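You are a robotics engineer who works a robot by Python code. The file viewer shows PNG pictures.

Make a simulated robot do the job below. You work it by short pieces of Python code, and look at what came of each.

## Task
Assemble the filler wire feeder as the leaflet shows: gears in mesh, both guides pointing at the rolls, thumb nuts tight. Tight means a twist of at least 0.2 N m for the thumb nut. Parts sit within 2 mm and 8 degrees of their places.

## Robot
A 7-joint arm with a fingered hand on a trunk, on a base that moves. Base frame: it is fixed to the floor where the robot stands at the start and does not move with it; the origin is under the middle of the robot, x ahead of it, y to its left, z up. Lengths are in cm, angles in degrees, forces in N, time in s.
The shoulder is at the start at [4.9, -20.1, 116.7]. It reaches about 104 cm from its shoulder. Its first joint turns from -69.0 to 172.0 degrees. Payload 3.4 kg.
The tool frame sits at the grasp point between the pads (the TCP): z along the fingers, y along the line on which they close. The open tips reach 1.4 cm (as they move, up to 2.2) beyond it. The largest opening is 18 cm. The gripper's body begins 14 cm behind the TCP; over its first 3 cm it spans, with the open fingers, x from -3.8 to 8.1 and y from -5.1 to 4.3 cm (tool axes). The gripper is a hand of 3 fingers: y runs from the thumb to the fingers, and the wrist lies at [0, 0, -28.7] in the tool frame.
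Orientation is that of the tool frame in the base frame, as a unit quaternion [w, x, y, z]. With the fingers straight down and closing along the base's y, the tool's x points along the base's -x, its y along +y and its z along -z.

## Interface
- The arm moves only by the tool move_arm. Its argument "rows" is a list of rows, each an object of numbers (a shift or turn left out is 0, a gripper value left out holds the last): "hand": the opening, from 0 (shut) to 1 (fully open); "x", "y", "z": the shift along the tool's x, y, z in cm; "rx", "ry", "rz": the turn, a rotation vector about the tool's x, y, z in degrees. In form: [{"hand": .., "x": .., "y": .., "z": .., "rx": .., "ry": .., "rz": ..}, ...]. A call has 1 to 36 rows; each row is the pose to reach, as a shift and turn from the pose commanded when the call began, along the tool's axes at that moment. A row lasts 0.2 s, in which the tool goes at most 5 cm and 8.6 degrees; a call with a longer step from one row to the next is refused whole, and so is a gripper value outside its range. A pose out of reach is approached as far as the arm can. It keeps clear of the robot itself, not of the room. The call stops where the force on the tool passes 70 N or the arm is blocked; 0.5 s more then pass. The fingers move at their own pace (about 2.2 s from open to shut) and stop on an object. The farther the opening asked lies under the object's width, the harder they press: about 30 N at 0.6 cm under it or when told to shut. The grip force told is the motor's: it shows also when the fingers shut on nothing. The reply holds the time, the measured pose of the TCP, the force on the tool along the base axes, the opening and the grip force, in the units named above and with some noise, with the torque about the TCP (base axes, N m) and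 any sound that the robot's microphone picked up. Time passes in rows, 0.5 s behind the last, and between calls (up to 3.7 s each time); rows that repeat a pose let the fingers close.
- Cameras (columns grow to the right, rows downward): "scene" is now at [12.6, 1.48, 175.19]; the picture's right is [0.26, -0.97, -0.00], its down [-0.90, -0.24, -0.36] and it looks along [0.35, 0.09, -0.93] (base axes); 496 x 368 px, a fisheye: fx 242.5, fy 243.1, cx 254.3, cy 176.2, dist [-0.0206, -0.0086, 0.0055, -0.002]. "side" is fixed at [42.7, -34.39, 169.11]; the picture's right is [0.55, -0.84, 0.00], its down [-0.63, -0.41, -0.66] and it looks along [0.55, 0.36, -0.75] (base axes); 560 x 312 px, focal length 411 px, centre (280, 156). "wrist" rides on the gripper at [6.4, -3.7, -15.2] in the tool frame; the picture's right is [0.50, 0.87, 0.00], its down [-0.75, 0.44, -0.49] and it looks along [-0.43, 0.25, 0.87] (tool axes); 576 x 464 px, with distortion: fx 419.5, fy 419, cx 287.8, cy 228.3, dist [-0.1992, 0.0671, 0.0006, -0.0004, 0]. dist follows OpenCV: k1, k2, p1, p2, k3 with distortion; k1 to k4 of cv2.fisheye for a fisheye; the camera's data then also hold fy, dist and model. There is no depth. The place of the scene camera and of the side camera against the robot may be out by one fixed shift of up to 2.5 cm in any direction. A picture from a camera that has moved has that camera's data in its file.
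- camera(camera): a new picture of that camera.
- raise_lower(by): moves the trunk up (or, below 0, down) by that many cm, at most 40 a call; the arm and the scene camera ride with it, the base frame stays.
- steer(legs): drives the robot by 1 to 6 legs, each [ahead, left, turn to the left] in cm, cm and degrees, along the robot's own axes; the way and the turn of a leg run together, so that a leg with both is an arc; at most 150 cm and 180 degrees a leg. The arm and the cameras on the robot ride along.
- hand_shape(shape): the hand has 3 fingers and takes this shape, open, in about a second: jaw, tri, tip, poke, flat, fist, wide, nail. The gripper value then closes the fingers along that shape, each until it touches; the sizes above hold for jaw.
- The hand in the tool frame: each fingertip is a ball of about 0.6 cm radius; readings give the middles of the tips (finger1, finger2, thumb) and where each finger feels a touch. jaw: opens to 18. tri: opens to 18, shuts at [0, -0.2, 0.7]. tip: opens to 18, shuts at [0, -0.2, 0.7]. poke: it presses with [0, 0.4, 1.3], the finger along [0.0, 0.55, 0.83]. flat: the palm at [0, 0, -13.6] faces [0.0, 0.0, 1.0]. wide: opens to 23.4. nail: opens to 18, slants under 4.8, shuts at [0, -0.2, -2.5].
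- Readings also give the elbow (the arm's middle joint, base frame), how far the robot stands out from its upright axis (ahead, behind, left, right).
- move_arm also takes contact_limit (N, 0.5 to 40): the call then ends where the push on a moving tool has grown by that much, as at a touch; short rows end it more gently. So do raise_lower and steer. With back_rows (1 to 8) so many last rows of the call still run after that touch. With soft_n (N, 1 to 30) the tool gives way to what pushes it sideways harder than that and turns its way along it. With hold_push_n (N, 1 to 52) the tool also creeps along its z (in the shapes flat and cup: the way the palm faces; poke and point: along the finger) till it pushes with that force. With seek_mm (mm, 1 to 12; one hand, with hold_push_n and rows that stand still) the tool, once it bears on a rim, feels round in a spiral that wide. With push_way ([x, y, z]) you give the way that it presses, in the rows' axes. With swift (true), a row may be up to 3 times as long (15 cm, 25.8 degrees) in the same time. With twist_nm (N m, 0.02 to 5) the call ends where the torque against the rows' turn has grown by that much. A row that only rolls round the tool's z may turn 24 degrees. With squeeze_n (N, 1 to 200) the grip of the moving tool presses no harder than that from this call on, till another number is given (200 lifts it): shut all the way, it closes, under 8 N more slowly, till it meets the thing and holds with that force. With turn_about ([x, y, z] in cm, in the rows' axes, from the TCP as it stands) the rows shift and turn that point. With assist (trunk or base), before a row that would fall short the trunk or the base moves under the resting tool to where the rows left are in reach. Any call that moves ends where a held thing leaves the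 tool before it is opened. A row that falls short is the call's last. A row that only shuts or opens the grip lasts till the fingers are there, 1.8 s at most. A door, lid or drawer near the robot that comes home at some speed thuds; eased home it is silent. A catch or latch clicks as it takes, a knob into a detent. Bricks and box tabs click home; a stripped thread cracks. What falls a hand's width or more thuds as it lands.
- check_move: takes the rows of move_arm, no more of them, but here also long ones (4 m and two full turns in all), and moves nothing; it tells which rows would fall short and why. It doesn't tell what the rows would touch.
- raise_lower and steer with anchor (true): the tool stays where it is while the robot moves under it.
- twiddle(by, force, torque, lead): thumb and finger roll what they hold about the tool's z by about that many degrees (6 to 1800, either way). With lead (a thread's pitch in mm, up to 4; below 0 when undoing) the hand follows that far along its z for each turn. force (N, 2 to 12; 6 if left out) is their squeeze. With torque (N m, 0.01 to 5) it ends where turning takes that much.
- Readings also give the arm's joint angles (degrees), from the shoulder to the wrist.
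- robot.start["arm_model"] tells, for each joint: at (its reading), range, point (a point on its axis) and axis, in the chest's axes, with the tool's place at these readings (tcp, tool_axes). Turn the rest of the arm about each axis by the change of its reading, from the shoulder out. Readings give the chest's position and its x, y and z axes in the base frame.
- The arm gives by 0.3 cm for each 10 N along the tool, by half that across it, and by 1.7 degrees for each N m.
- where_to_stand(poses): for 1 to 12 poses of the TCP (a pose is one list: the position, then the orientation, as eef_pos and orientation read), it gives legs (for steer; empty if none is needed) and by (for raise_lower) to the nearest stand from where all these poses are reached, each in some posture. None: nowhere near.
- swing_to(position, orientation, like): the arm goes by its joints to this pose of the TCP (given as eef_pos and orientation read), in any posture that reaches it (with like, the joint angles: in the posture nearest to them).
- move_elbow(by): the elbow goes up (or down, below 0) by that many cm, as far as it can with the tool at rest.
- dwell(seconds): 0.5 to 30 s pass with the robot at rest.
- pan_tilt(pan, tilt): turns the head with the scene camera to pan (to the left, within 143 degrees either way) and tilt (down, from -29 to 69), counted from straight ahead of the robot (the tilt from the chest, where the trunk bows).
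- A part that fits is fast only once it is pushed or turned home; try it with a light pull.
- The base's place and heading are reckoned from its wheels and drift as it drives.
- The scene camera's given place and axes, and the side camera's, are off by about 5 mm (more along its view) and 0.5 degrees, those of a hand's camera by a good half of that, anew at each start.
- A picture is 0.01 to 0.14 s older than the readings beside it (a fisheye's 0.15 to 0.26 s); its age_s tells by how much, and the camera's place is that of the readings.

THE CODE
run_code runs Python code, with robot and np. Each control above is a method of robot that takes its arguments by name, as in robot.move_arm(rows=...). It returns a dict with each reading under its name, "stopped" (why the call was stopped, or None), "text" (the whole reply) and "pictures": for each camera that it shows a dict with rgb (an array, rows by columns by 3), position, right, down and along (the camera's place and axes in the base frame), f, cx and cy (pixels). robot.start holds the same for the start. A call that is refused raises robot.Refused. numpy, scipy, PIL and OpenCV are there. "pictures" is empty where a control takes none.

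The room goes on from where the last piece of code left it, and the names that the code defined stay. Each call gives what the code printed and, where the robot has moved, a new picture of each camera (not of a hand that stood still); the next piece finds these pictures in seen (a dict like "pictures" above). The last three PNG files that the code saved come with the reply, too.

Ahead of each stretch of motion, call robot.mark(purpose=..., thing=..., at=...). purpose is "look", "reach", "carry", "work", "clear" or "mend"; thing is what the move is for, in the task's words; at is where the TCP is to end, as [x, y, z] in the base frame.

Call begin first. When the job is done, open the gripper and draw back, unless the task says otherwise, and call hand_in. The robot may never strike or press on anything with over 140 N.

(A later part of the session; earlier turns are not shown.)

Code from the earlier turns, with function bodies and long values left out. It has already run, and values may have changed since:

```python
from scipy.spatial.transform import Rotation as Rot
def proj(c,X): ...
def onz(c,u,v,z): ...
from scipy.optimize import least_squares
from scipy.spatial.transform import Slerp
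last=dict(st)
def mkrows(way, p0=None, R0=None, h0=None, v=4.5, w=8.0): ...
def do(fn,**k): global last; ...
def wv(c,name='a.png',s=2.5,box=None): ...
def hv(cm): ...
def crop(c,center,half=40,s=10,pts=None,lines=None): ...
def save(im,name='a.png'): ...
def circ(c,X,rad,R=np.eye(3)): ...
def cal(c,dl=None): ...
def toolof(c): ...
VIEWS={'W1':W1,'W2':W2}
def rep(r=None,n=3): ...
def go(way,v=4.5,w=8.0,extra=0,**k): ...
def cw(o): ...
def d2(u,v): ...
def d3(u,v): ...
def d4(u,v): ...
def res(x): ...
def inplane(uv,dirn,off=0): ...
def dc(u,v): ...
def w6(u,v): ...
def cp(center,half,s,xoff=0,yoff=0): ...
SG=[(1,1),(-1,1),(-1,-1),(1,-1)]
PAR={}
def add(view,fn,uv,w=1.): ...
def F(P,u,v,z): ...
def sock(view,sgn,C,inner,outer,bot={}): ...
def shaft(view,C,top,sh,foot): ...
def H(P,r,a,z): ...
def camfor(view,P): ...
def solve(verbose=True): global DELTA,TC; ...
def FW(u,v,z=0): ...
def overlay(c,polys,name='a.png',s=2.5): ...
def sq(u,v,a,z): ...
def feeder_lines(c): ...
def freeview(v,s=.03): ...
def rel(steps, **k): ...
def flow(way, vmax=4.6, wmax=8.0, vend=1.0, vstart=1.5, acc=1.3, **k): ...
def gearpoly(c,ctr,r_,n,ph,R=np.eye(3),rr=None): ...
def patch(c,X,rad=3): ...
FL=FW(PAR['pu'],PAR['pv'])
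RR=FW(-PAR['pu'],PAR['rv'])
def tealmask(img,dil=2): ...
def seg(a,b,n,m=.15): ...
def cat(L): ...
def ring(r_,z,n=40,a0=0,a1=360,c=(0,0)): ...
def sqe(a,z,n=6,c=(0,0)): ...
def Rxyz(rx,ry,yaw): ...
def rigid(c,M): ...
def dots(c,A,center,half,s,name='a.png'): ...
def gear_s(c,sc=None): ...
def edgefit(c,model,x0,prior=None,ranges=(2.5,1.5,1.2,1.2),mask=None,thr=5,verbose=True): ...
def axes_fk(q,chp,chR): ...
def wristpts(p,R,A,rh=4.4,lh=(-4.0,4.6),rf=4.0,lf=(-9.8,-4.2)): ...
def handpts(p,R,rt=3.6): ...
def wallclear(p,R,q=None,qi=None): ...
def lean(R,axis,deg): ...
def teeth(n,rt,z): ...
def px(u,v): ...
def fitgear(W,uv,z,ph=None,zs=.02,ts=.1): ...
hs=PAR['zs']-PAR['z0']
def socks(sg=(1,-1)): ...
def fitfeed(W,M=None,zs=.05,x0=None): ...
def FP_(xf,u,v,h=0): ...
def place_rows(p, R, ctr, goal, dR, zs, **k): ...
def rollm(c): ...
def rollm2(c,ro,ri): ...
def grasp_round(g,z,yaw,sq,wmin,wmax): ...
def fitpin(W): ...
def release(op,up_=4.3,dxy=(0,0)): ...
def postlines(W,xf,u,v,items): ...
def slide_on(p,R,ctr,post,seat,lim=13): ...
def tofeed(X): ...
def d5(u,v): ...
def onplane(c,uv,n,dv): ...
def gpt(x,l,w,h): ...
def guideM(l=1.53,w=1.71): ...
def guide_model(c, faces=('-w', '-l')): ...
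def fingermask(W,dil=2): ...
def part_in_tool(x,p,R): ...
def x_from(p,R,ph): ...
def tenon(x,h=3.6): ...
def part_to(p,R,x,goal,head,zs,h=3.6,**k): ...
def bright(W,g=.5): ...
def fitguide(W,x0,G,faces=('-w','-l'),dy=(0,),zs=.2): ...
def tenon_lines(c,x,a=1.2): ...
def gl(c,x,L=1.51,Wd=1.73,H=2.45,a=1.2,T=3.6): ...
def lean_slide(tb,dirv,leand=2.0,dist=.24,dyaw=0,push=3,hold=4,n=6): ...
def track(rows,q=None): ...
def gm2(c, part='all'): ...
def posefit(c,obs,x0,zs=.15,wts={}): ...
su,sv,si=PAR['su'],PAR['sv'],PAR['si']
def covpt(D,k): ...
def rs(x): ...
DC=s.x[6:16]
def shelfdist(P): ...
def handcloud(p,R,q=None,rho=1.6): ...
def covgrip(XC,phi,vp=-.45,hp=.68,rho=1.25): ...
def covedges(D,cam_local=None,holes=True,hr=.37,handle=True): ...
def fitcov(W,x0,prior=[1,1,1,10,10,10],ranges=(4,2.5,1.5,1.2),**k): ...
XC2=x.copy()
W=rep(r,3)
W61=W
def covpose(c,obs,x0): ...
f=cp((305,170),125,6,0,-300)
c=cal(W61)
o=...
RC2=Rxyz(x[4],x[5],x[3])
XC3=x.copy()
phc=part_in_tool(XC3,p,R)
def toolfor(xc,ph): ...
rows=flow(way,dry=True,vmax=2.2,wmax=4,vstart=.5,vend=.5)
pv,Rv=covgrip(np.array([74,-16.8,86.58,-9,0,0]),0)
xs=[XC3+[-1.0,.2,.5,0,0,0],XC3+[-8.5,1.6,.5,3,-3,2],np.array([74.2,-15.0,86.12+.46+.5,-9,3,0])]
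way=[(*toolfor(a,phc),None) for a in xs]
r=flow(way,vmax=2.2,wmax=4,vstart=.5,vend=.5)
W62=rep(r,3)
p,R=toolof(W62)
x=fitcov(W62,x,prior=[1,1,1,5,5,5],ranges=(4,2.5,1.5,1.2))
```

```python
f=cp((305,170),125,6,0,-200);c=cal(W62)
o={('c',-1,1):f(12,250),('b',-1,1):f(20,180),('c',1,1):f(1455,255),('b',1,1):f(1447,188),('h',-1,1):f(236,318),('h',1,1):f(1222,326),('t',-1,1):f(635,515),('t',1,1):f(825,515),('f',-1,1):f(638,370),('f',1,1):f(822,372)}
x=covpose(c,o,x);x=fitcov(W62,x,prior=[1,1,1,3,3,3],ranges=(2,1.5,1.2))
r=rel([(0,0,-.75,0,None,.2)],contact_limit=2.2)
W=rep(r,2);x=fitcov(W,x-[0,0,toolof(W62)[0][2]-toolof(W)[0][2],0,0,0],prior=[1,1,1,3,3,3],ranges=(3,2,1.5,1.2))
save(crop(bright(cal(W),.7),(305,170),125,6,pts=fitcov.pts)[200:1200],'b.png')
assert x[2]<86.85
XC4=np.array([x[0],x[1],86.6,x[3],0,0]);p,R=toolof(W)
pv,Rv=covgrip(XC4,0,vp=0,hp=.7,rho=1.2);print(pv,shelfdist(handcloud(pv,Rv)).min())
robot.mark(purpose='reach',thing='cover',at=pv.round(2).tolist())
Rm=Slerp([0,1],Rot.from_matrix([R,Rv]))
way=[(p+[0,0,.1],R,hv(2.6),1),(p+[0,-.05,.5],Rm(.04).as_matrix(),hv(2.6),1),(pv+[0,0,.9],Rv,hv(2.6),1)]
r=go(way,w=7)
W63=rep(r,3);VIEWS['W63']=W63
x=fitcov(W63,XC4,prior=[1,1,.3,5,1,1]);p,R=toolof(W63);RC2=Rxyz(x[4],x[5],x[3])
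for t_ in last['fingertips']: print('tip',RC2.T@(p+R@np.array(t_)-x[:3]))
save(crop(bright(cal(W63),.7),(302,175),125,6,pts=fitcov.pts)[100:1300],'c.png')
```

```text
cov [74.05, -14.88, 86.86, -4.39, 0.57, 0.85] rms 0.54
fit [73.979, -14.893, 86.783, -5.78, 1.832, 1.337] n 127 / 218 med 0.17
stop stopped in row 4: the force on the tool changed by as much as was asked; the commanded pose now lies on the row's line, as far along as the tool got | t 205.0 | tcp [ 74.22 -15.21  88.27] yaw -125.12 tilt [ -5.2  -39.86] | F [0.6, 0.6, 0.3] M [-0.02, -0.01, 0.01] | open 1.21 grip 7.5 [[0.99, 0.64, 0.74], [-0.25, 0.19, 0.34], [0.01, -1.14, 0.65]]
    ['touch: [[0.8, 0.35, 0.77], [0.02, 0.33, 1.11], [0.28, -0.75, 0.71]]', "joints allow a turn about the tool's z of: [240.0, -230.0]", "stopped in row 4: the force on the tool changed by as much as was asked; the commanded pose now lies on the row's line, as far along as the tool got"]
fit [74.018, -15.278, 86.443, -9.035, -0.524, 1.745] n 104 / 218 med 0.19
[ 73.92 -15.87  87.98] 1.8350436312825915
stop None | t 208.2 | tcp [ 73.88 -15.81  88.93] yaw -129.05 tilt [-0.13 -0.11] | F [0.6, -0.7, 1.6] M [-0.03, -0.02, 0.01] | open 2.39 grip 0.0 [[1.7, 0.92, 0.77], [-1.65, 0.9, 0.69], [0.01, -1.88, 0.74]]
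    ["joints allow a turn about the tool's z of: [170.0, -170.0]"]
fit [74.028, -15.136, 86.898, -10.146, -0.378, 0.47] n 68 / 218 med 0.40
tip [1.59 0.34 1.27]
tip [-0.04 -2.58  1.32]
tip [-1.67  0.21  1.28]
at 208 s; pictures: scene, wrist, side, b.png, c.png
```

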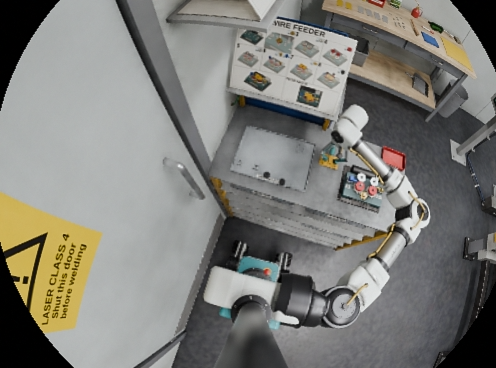

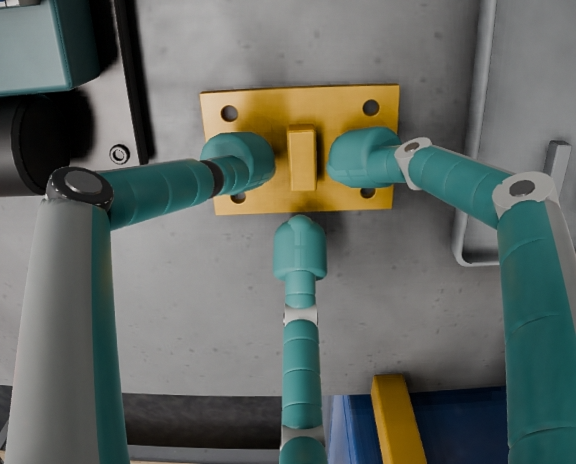

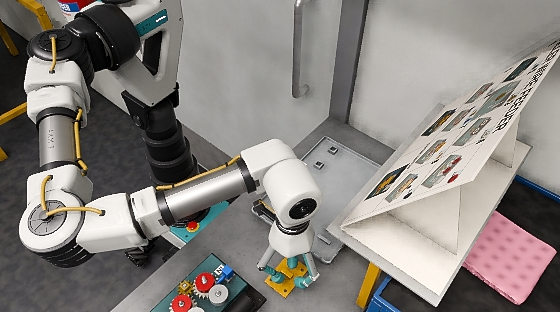

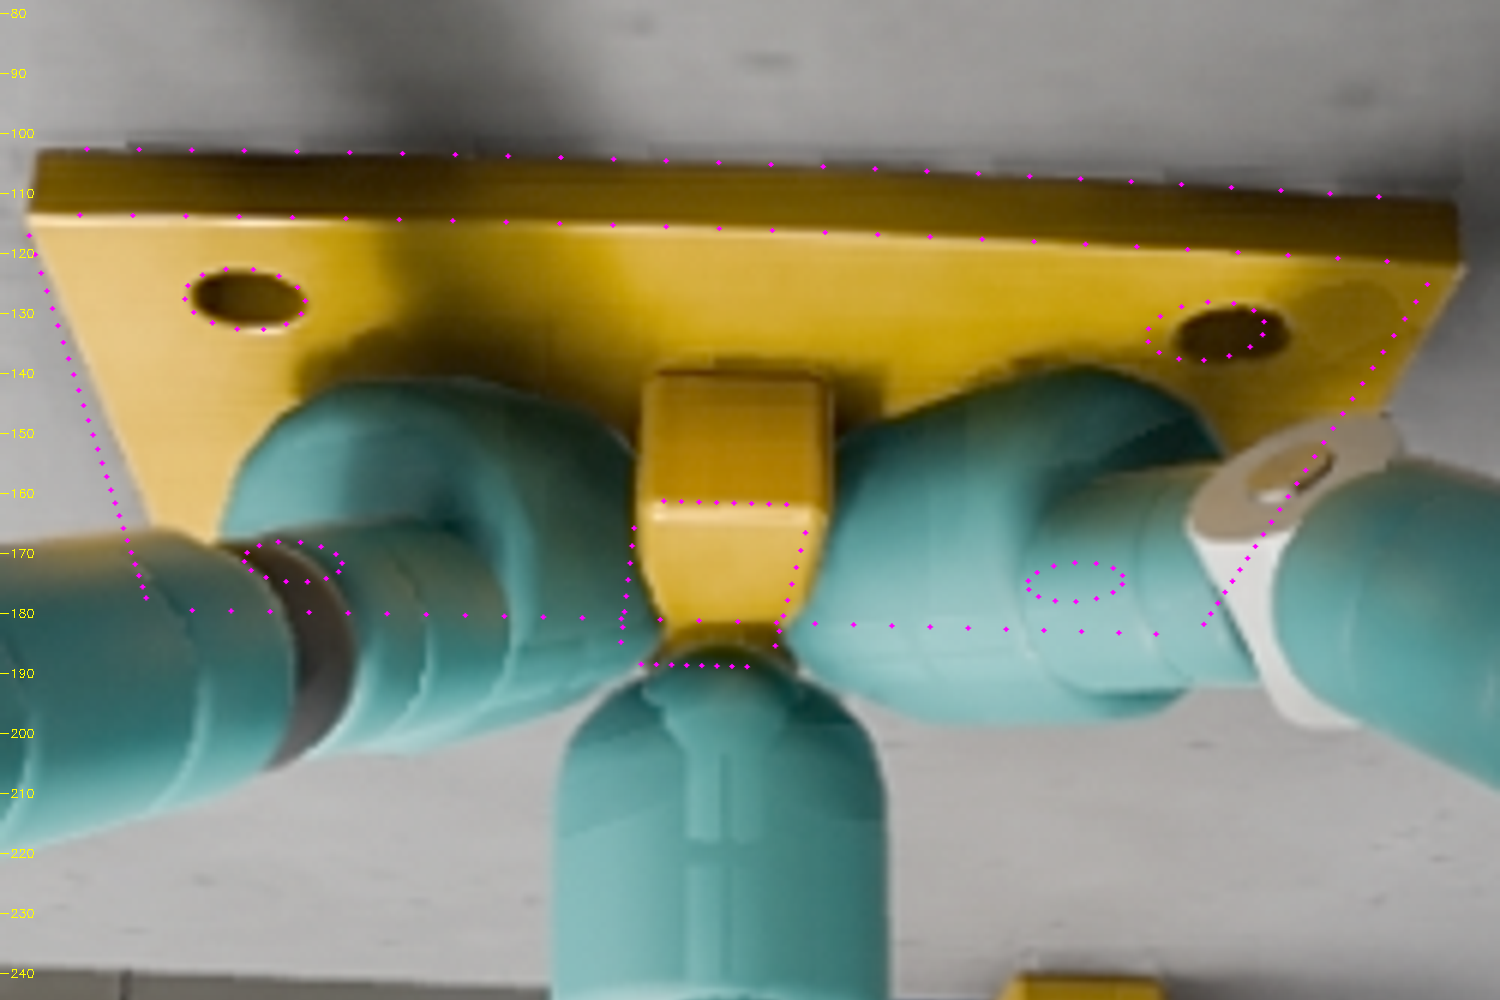

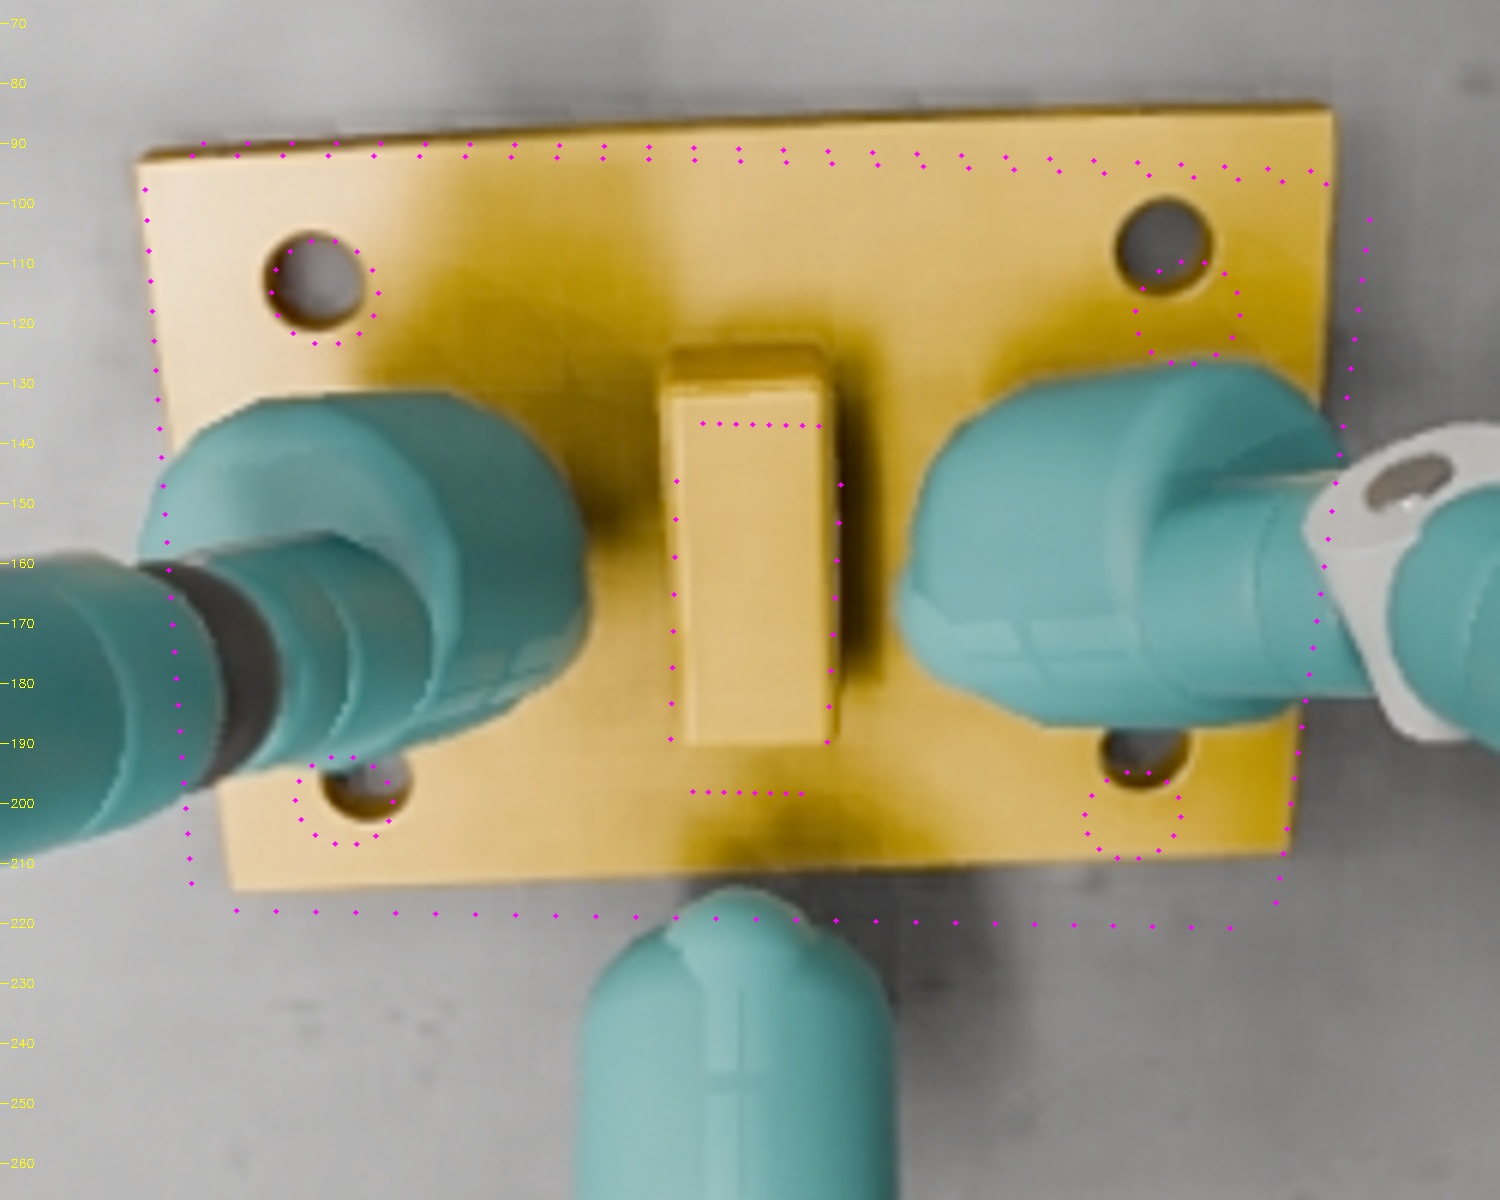

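```python
f=cp((302,175),125,6,0,-100);c=cal(W63)
o={('c',-1,1):f(135,163),('c',1,1):f(1337,112),('c',-1,-1):f(230,892),('c',1,-1):f(1290,852),('h',-1,1):f(315,281),('h',1,1):f(1164,247),('h',-1,-1):f(367,780),('h',1,-1):f(1145,747)}
x=covpose(c,o,x)
def covfree(c,cl):
    def g(y):
        D=DC.copy();D[[0,1,2,3,4,5]]=y[6:12];return rigid(c,covedges(D,cl,hr=y[12]))(y[:6])
    return g
cl=Rxyz(x[4],x[5],x[3]).T@(c['position']-x[:3])
y=edgefit(bright(W63,.8),covfree(c,cl),np.r_[x,DC[:6],.36],prior=[1,1,1,3,.2,.2,.1,.1,.03,.1,.1,.03,.1],ranges=(2.5,1.5,1.2),mask=fingermask(W63),thr=4)
save(crop(bright(cal(W63),.7),(302,175),125,6,pts=covfree(c,cl)(y)[0])[50:950],'c.png')
RC2=Rxyz(y[4],y[5],y[3])
for t_ in last['fingertips']: print('tip',RC2.T@(p+R@np.array(t_)-y[:3]))
```

```text
cov [74.06, -14.99, 86.43, -6.37, -0.2, 0.26] rms 0.24
fit [74.059, -14.965, 86.48, -6.39, -0.226, 0.253, 4.169, 2.871, 0.462, 0.595, 1.351, 0.997, 0.358] n 177 / 218 med 0.10
tip [1.6  0.06 1.68]
tip [-0.22 -2.75  1.75]
tip [-1.67  0.15  1.7 ]
at 208 s; pictures: c.png
```

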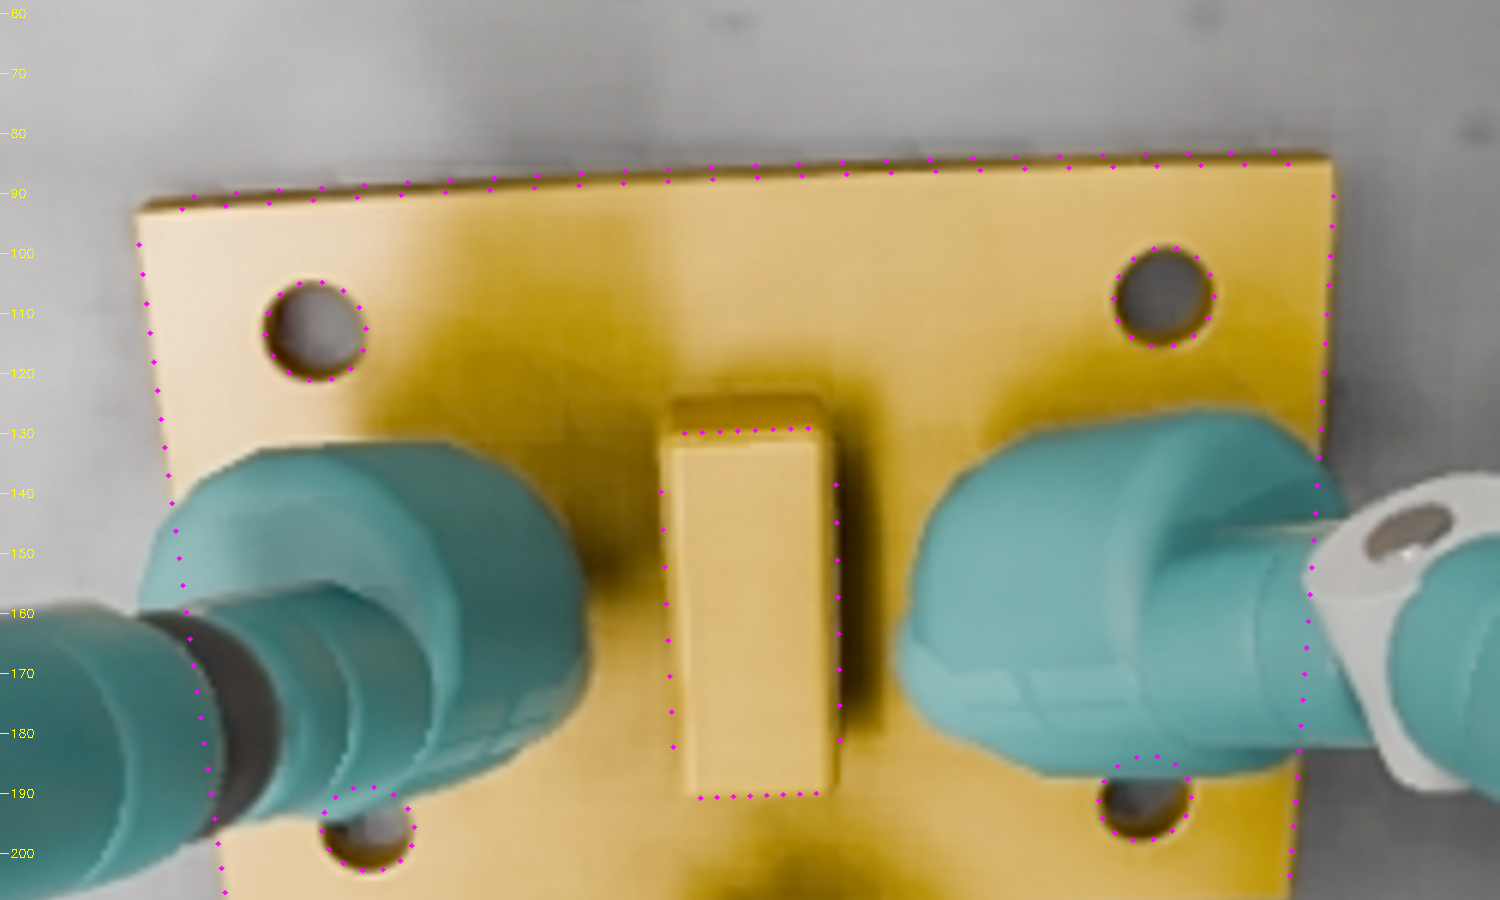

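```python
DC[:6]=y[6:12];XC5=np.r_[y[:4],0,0]
pv,Rv=covgrip(XC5,0,vp=0.0,hp=.6,rho=1.22);print(pv)
r=go([(pv+[0,0,.45],Rv,hv(2.1),.35),(pv,Rv,hv(2.1),.16)],contact_limit=2.5)
W=rep(r,1)
r=do('move_arm',rows=[dict(hand=0.0),dict(hand=0.0)],squeeze_n=12)
W64=rep(r,3);VIEWS['W64']=W64
x=fitcov(W64,XC5,prior=[1,1,.3,5,3,3],ranges=(5,3,2,1.5,1.2),hr=.358);p,R=toolof(W64);RC2=Rxyz(x[4],x[5],x[3])
for t_ in last['fingertips']: print('tip',RC2.T@(p+R@np.array(t_)-x[:3]))
save(crop(bright(cal(W64),.7),(302,175),125,6,pts=fitcov.pts)[100:1200],'c.png')
```

```text
[ 73.99 -15.57  87.76]
stop stopped in row 6: the force on the tool changed by as much as was asked; the commanded pose now lies on the row's line, as far along as the tool got | t 210.1 | tcp [ 74.03 -15.58  88.01] yaw -126.24 tilt [0.03 0.08] | F [0.7, -0.6, 1.4] M [0.0, -0.05, 0.01] | open 2.27 grip 0.1 [[1.41, 0.83, 0.64], [-1.45, 0.72, 0.71], [-0.02, -1.68, 0.68]]
    ['touch: [[1.38, 0.84, 1.55], -, -]', "joints allow a turn about the tool's z of: [170.0, -170.0]", "stopped in row 6: the force on the tool changed by as much as was asked; the commanded pose now lies on the row's line, as far along as the tool got"]
stop None | t 211.3 | tcp [ 74.09 -15.77  87.89] yaw -126.20 tilt [0.1  0.11] | F [0.0, -0.3, -0.4] M [0.02, 0.01, 0.02] | open 1.14 grip 8.7 [[1.05, 0.73, 0.79], [-0.72, 0.36, 0.57], [-0.04, -1.12, 0.66]]
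    ['mean force: [0.15, 0.04, 0.61]', 'touch: [[0.81, 0.35, 0.73], [-0.33, 0.18, 0.62], [0.21, -0.75, 0.71]]', "joints allow a turn about the tool's z of: [170.0, -170.0]"]
fit [74.213, -14.899, 86.43, -7.414, -0.688, -0.089] n 156 / 218 med 0.09
tip [ 1.14 -0.32  0.67]
tip [-0.04 -1.69  0.87]
tip [-1.01 -0.39  0.8 ]
at 211 s; pictures: scene, wrist, side, c.png
```

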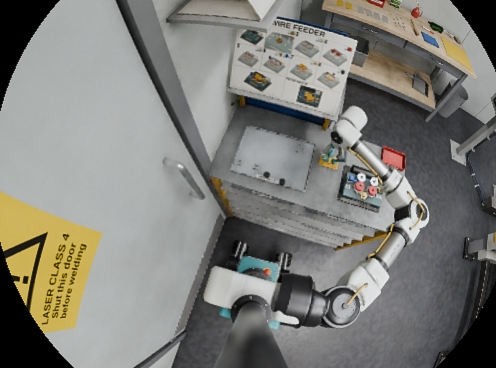

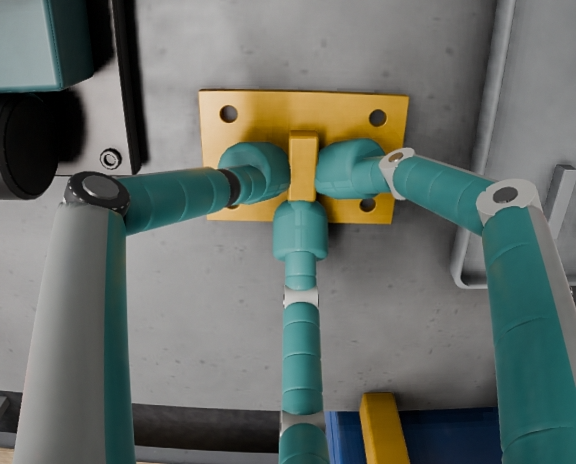

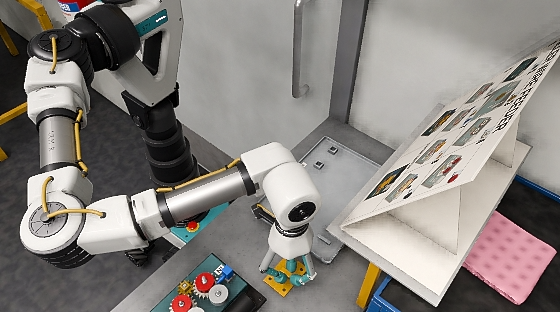

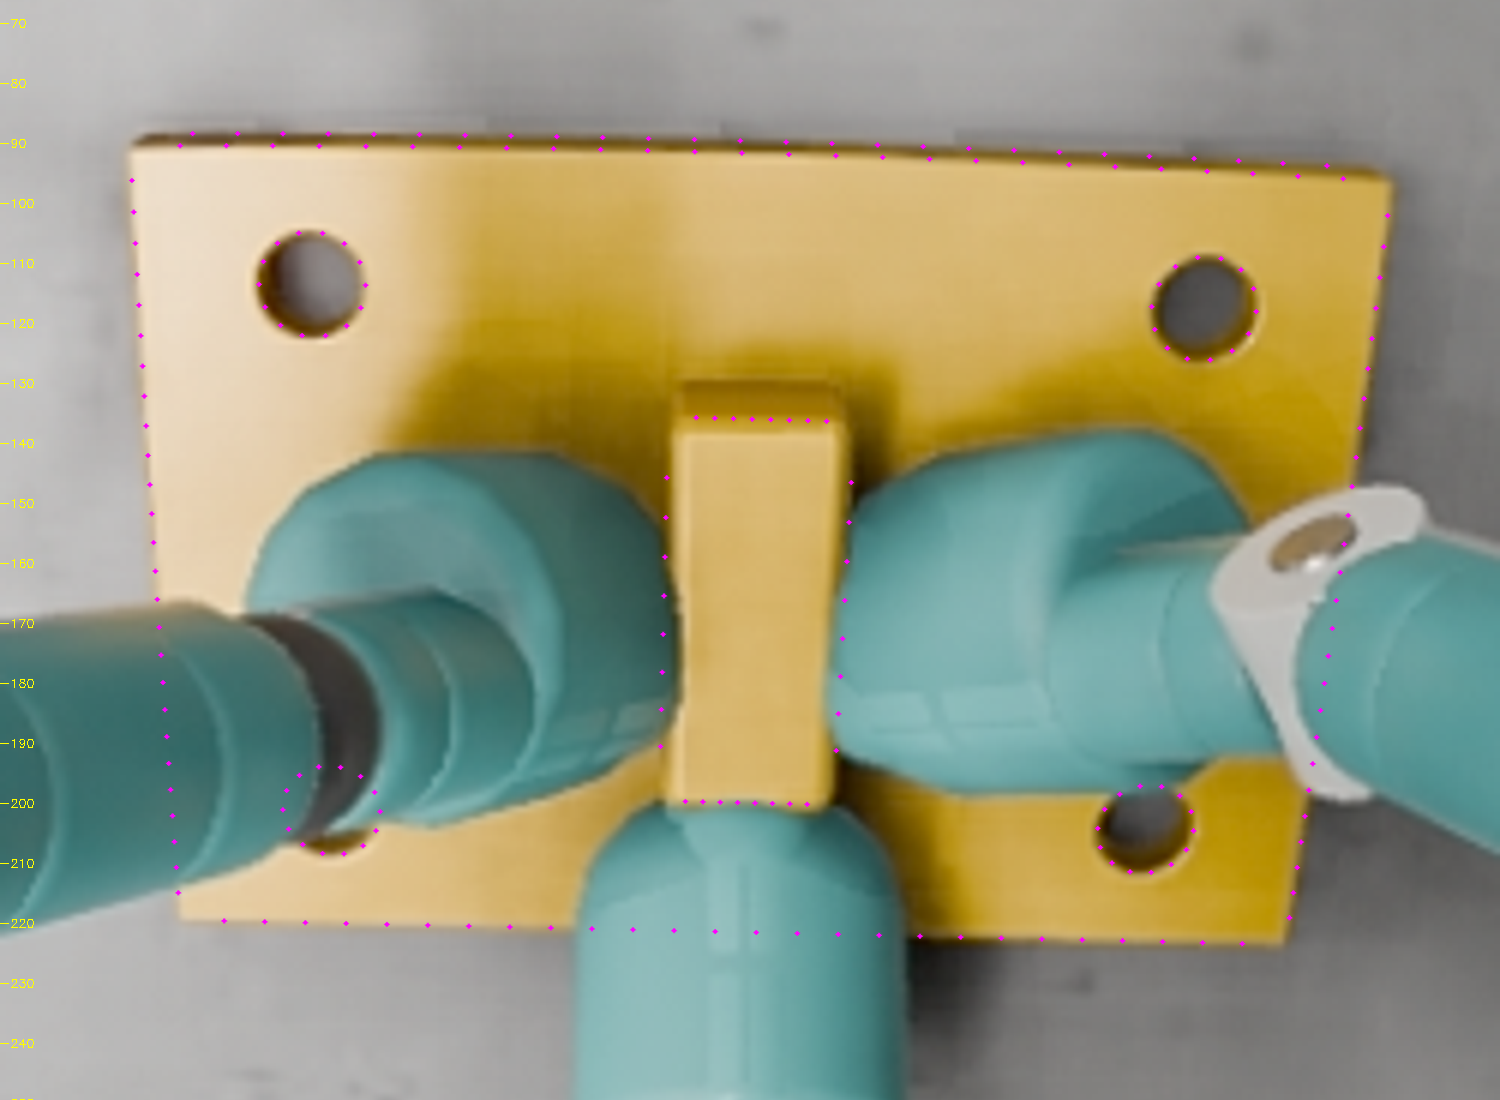

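```python
phc=part_in_tool(x,p,R)
CT=(FL+RR)/2
xs=[np.r_[x[0]-.3,x[1]+.5,90.0,x[3],0,0],np.r_[71.8,-12.5,95.0,-7.8,0,0],np.r_[63.5,-7.3,97.0,-7.83,0,0],np.r_[CT[0]+.2,CT[1]-.1,96.4,-7.83,0,0],np.r_[CT[:2],95.5,-7.83,0,0]]
way=[(*toolfor(a,phc),None) for a in xs]
rows=flow(way,dry=True,vmax=3.5,vstart=.8,vend=.4);print(len(rows),robot.check_move(rows=rows)['text'])
for p_,R_,q_,e_ in track(rows): print(x_from(p_,R_,phc)[:3].round(1),'shelf %.1f'%shelfdist(handcloud(p_,R_,q_)).min(),end=' | ')
robot.mark(purpose='carry',thing='cover',at=(way[-1][0]-[0,0,2.15]).round(2).tolist())
r=flow(way,vmax=3.5,vstart=.8,vend=.4)
W65=rep(r,5);VIEWS['W65']=W65;p,R=toolof(W65)
x=fitcov(W65,x_from(p,R,phc),prior=[1,1,.3,5,3,3],ranges=(5,3,2,1.5,1.2),hr=.358)
wv(W65,'d.png')
save(crop(bright(cal(W65),.7),(302,175),125,6,pts=fitcov.pts)[100:1200],'c.png')
```

```text
12 every row is in reach
fingertips at the last pose, as now bent (base frame): [[59.3, -5.2, 96.4], [58.1, -6.4, 96.5], [57.3, -4.9, 96.4]]
[ 74.2 -14.8  87.5] shelf 1.8 | [ 74.  -14.6  89.2] shelf 2.1 | [ 73.6 -14.1  91.4] shelf 2.6 | [ 72.6 -13.2  94. ] shelf 4.5 | [ 70.4 -11.4  95.7] shelf 7.7 | [67.6 -9.6 96.6] shelf 10.9 | [64.9 -8.1 96.9] shelf 13.8 | [62.7 -6.9 97. ] shelf 16.2 | [60.8 -6.  96.9] shelf 18.1 | [59.3 -5.3 96.7] shelf 19.6 | [58.5 -5.  96.1] shelf 20.3 | [58.4 -4.9 95.5] shelf 20.2 | stop None | t 214.2 | tcp [58.22 -5.63 96.92] yaw -126.66 tilt [0.07 1.09] | F [-0.5, 0.3, -0.2] M [-0.01, -0.02, -0.01] | open 1.23 grip 11.7 [[0.91, 0.5, 0.62], [-0.61, 0.39, 0.65], [0.05, -1.05, 0.64]]
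    ['touch: [[0.8, 0.32, 0.71], [-0.3, 0.17, 0.66], [0.17, -0.66, 0.57]]', "joints allow a turn about the tool's z of: [180.0, -160.0]"]
fit [58.355, -4.702, 95.52, -7.553, -1.548, 1.336] n 141 / 218 med 0.20
at 214 s; pictures: scene, wrist, side, d.png, c.png
```

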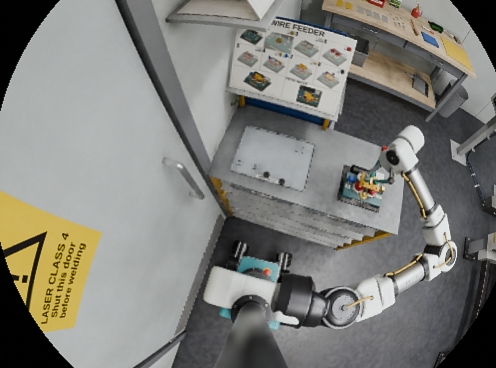

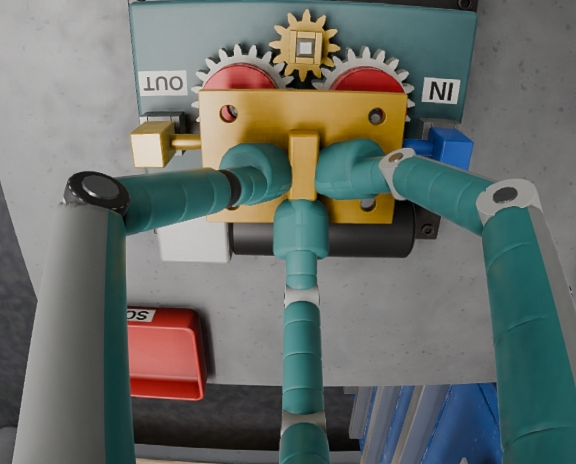

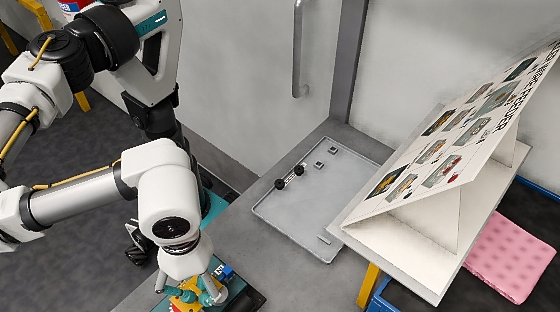

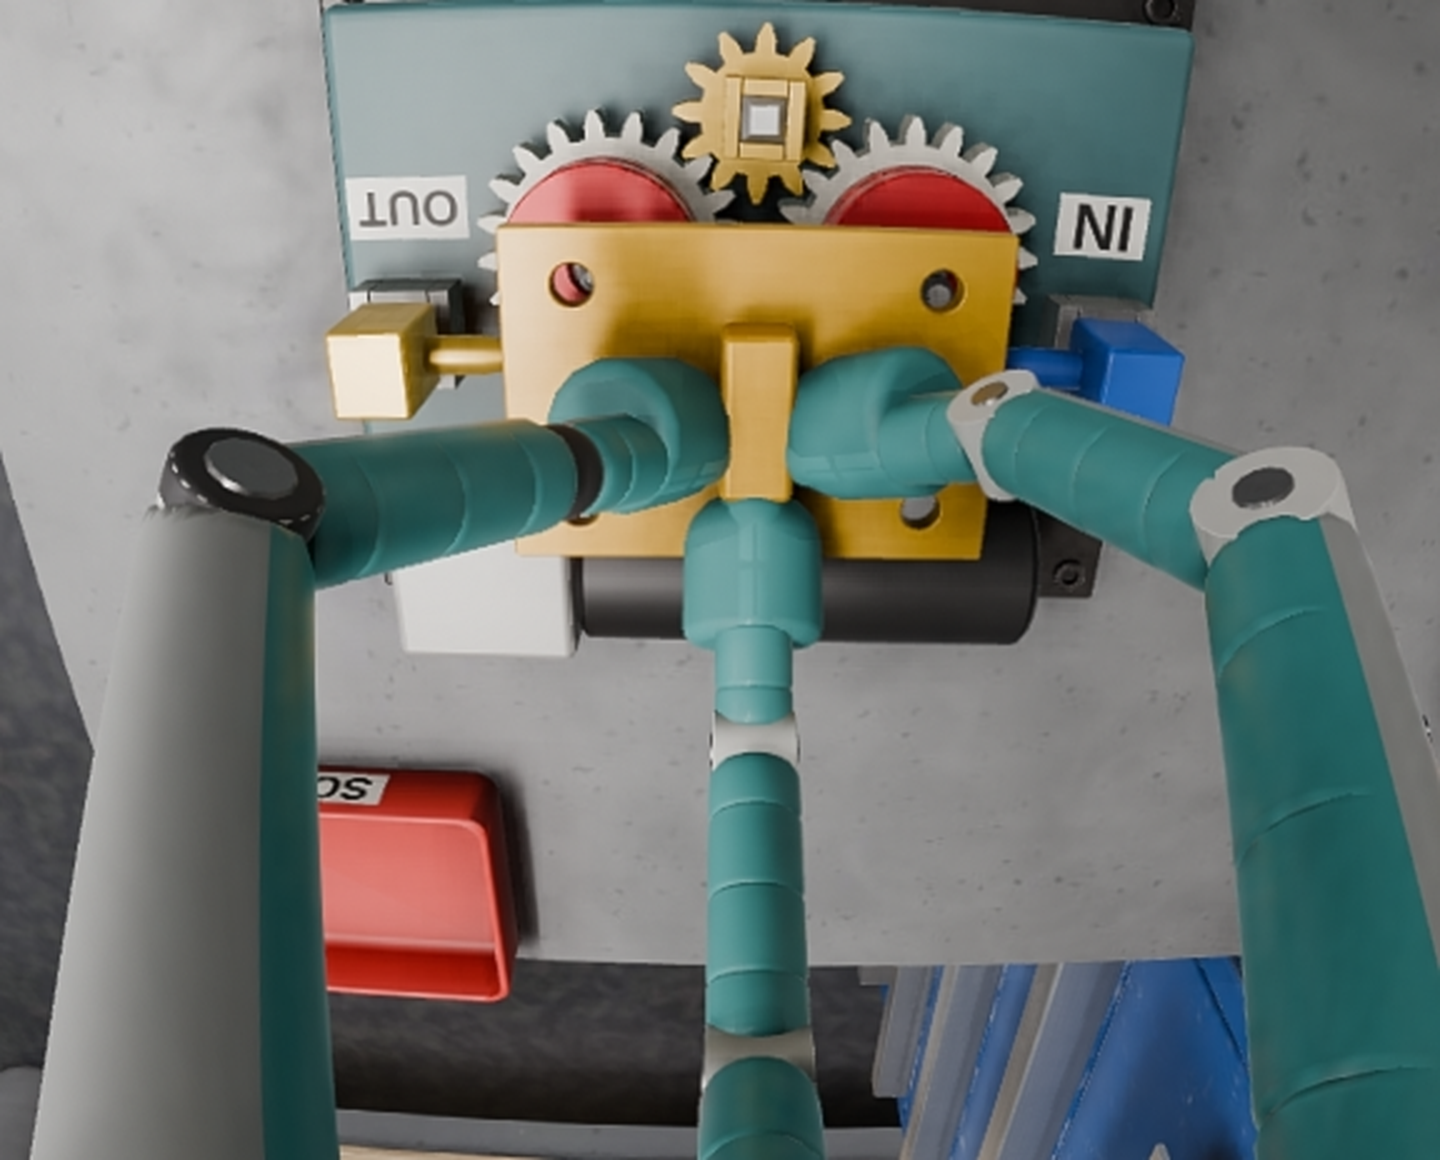

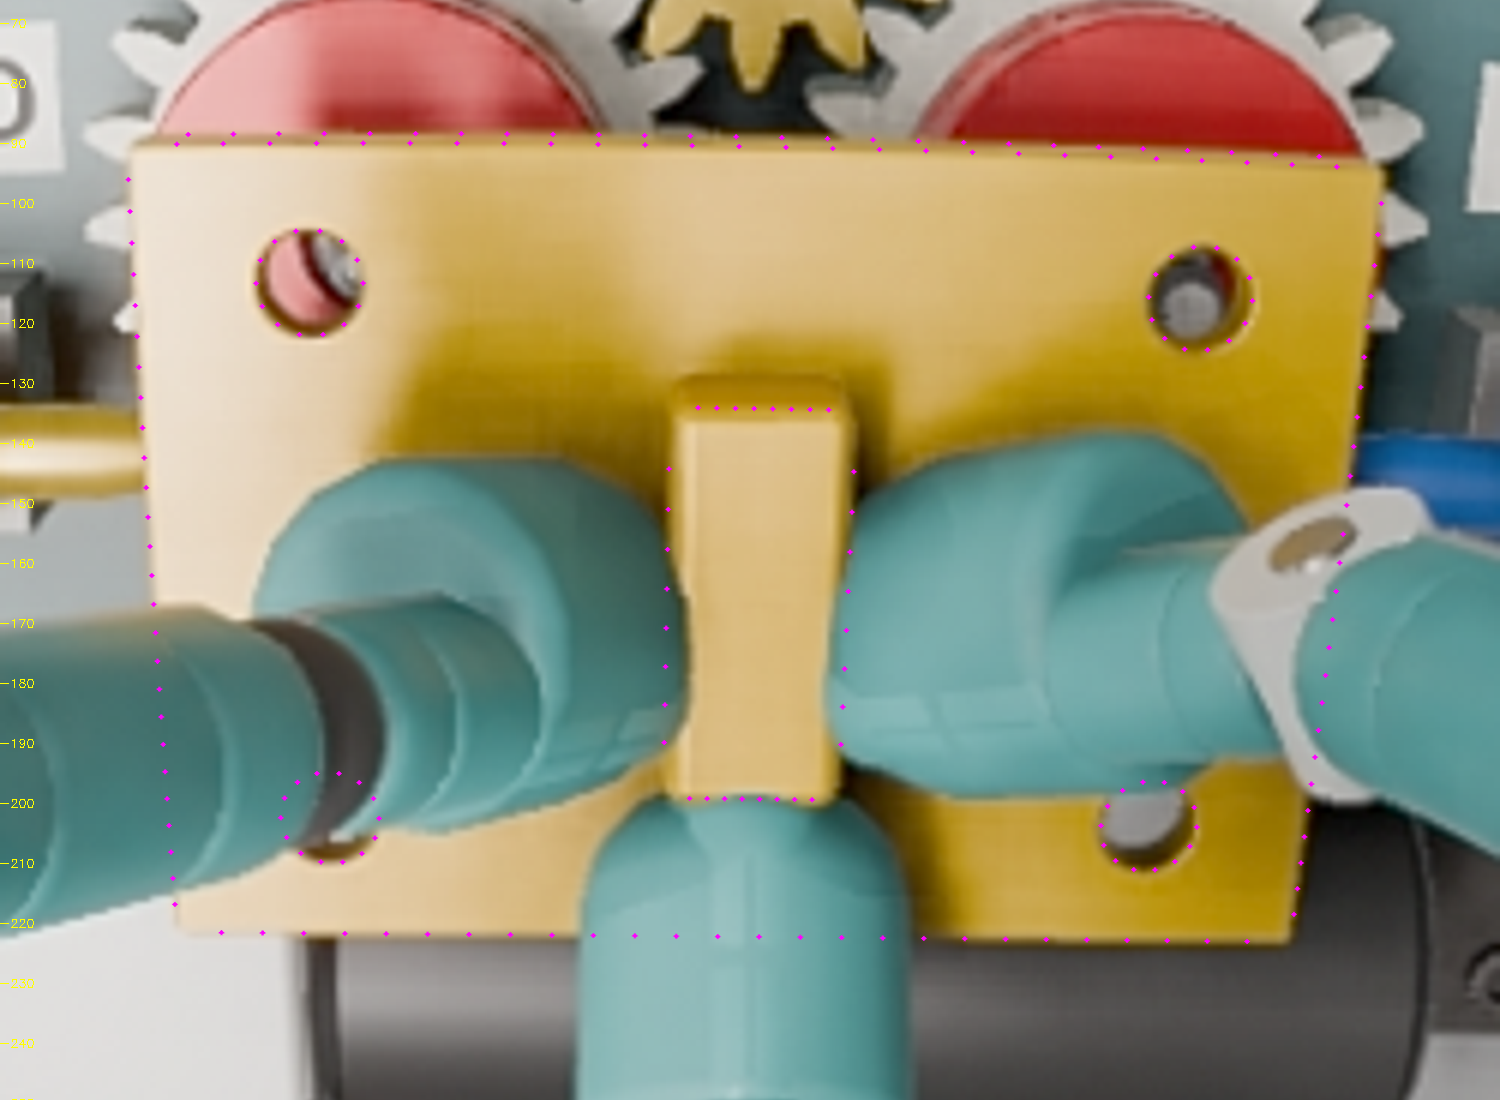

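```python
c=cal(W65);x65=x.copy()
M=cat([sqe(PAR['st'],PAR['zst']-PAR['z0'],8),ring(.19,PAR['zstud']-PAR['z0'],16,c=(PAR['pu'],PAR['pv'])),
  seg((-su-PAR['so']/2,sv+PAR['so']/2,hs),(-su+PAR['so']/2,sv+PAR['so']/2,hs),8),seg((su-PAR['so']/2,sv+PAR['so']/2,hs),(su+PAR['so']/2,sv+PAR['so']/2,hs),8),
  seg((-su+PAR['so']/2,sv+PAR['so']/2,hs),(-su+PAR['so']/2,sv+.5,hs),4),seg((su-PAR['so']/2,sv+PAR['so']/2,hs),(su-PAR['so']/2,sv+.5,hs),4)])
st=onz(c,*cp((302,175),125,6,0,-100)(1190,312),94.57);print('stud',st,FL)
x0=np.r_[PAR['fx']+st[0]-FL[0],PAR['fy']+st[1]-FL[1],PAR['z0'],PAR['fa'],0,0]
xf=edgefit(bright(W65,.7),rigid(c,M),x0,prior=[1,1,.1,1,.05,.05],ranges=(2,1.5,1.2),thr=3)
RC2=Rxyz(x[4],x[5],x[3])
for nm,(i,j,zz) in dict(FL=(1,1,'zstud'),FR=(-1,1,'zpin'),RL=(1,-1,'zpin'),RR=(-1,-1,'zstud')).items():
    post=FP_(xf,i*PAR['pu'],PAR['pv'] if j>0 else PAR['rv'],PAR[zz]-PAR['z0']);h=x[:3]+RC2@[i*2.985,j*1.94,-.46];print(nm,post,h,(post-h).round(3))
P_=rigid(c,M)(xf)[0]
pin=circ(c,FP_(xf,-PAR['pu'],PAR['pv'],PAR['zpin']-PAR['z0']),.17)
ims=[crop(bright(c,.7),u,h_,s_,pts=P_,lines=[pin]) for u,h_,s_ in(((376,117),15,20),((229,113),15,20),((305,48),15,20),((165,128),30,10),((440,132),30,10))]
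ims.append(crop(bright(c,.7),(376,117),15,20))
save(np.vstack([np.hstack(ims[:3]),np.hstack(ims[3:])]),'c.png')
```

```text
stud [61.65 -3.47 94.57] [61.64 -3.39  0.  ]
fit [59.052, -0.457, 89.948, -7.791, 0.003, 0.013] n 71 / 72 med 0.17
FL [61.65 -3.47 94.53] [61.56 -3.19 94.94] [ 0.09 -0.29 -0.42]
FR [55.74 -2.67 93.81] [55.64 -2.4  95.06] [ 0.1  -0.27 -1.26]
RL [61.12 -7.32 93.81] [61.05 -7.03 95.06] [ 0.07 -0.29 -1.25]
RR [55.21 -6.51 94.53] [55.13 -6.24 95.18] [ 0.08 -0.27 -0.65]
at 214 s; pictures: c.png
```

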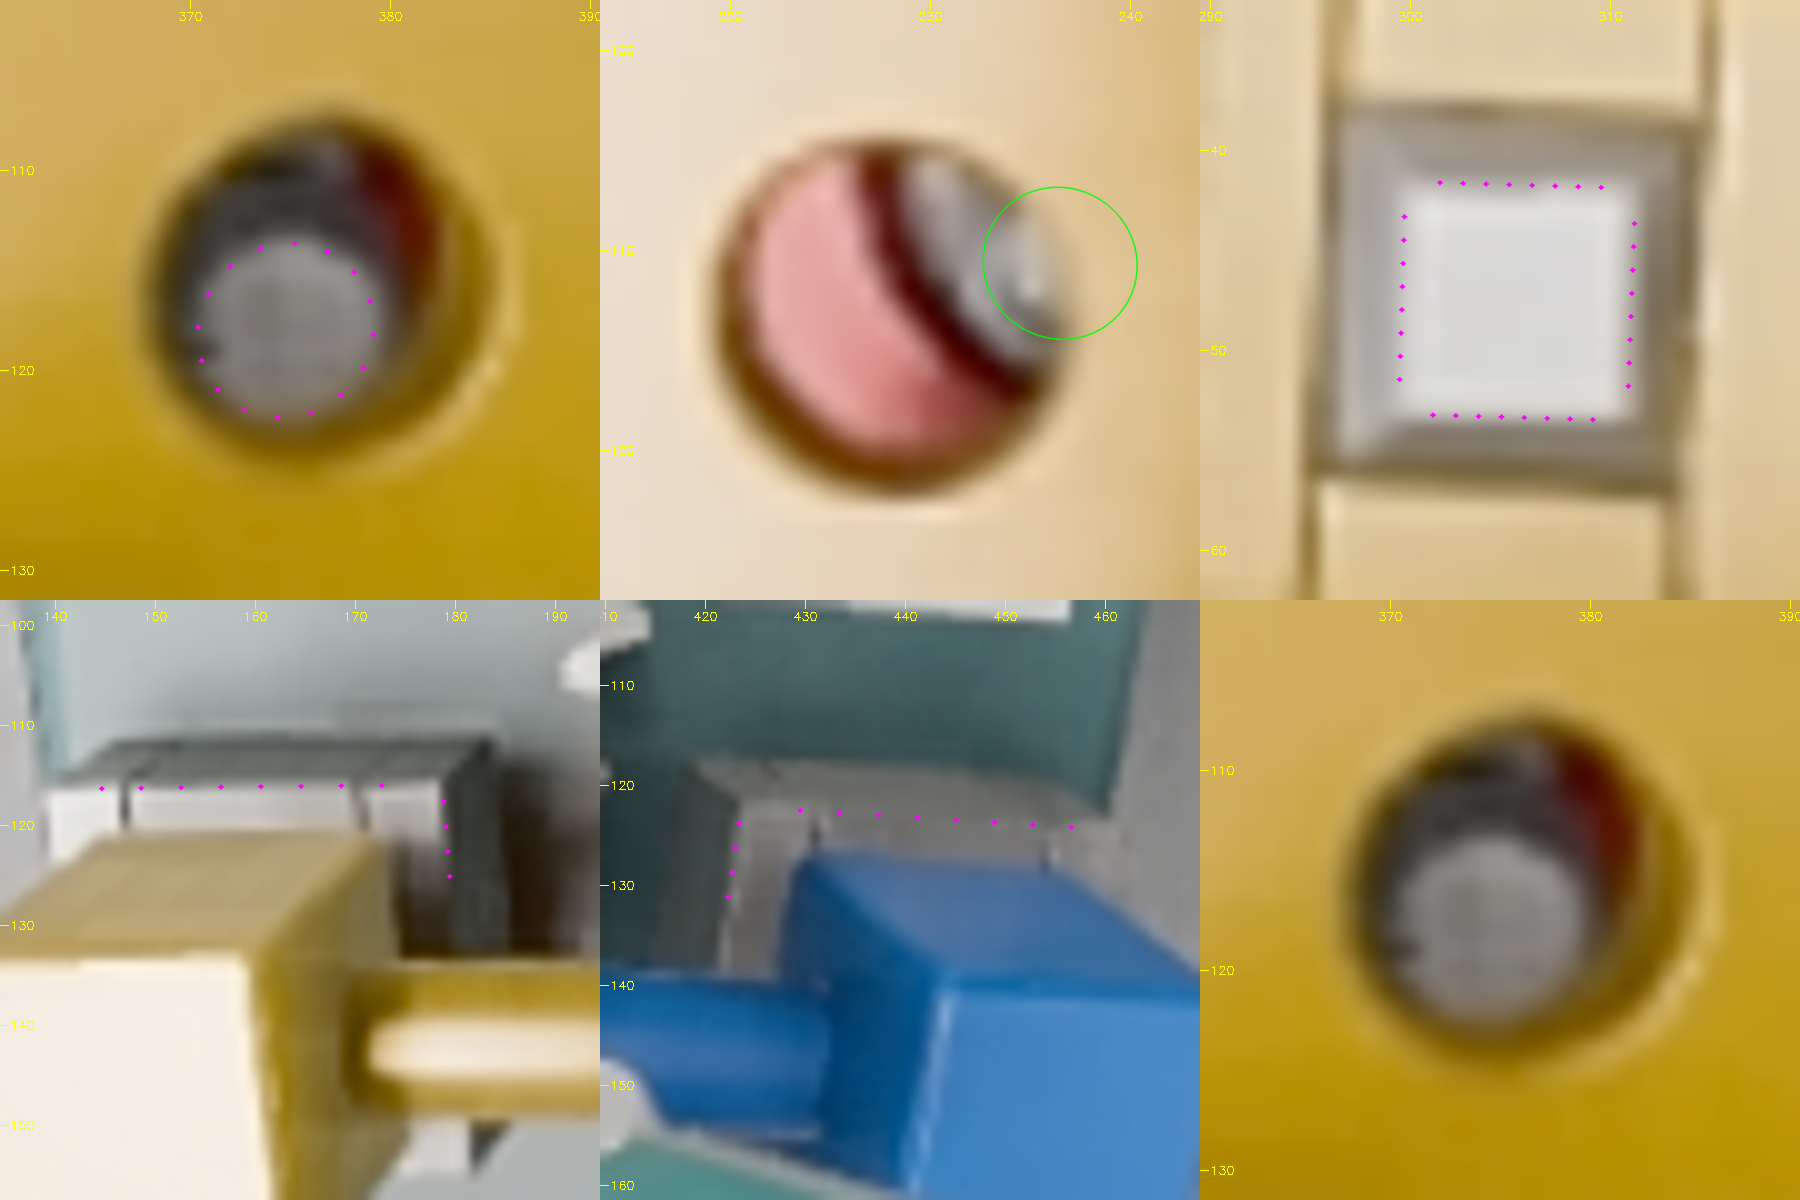

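```python
p,R=toolof(W65);ctr=FP_(xf,0,(PAR['pv']+PAR['rv'])/2,0)
xx=x65.copy();xx[4:6]*=.8
phc=part_in_tool(xx,p,R)
way=[(*toolfor(np.r_[ctr[:2],z,-7.8,0,0],phc),None,v) for z,v in((95.35,.17),(94.6,.2),(93.1,.3))]
r=do('move_arm',rows=mkrows(way,p,R),contact_limit=5)
W66=rep(r,4);VIEWS['W66']=W66;p,R=toolof(W66)
x=fitcov(W66,x_from(p,R,phc),prior=[1,1,.3,5,3,3],ranges=(5,3,2,1.5,1.2),hr=.358,holes=False)
save(crop(bright(cal(W66),.7),(302,175),125,6,pts=fitcov.pts)[100:1200],'c.png')
```

```text
stop None | t 217.1 | tcp [58.28 -6.01 94.66] yaw -126.67 tilt [0.87 1.75] | F [0.4, 0.5, 3.3] M [-0.01, -0.07, -0.01] | open 1.19 grip 11.6 [[1.01, 0.65, 0.55], [-0.61, 0.39, 0.65], [0.05, -1.05, 0.64]]
    ['touch: [[0.76, 0.34, 0.79], [-0.28, 0.21, 0.72], [0.15, -0.7, 0.57]]', "joints allow a turn about the tool's z of: [180.0, -160.0]"]
fit [58.454, -5.039, 93.262, -7.556, -0.475, 0.401] n 95 / 162 med 0.15
at 217 s; pictures: scene, wrist, side, c.png
```

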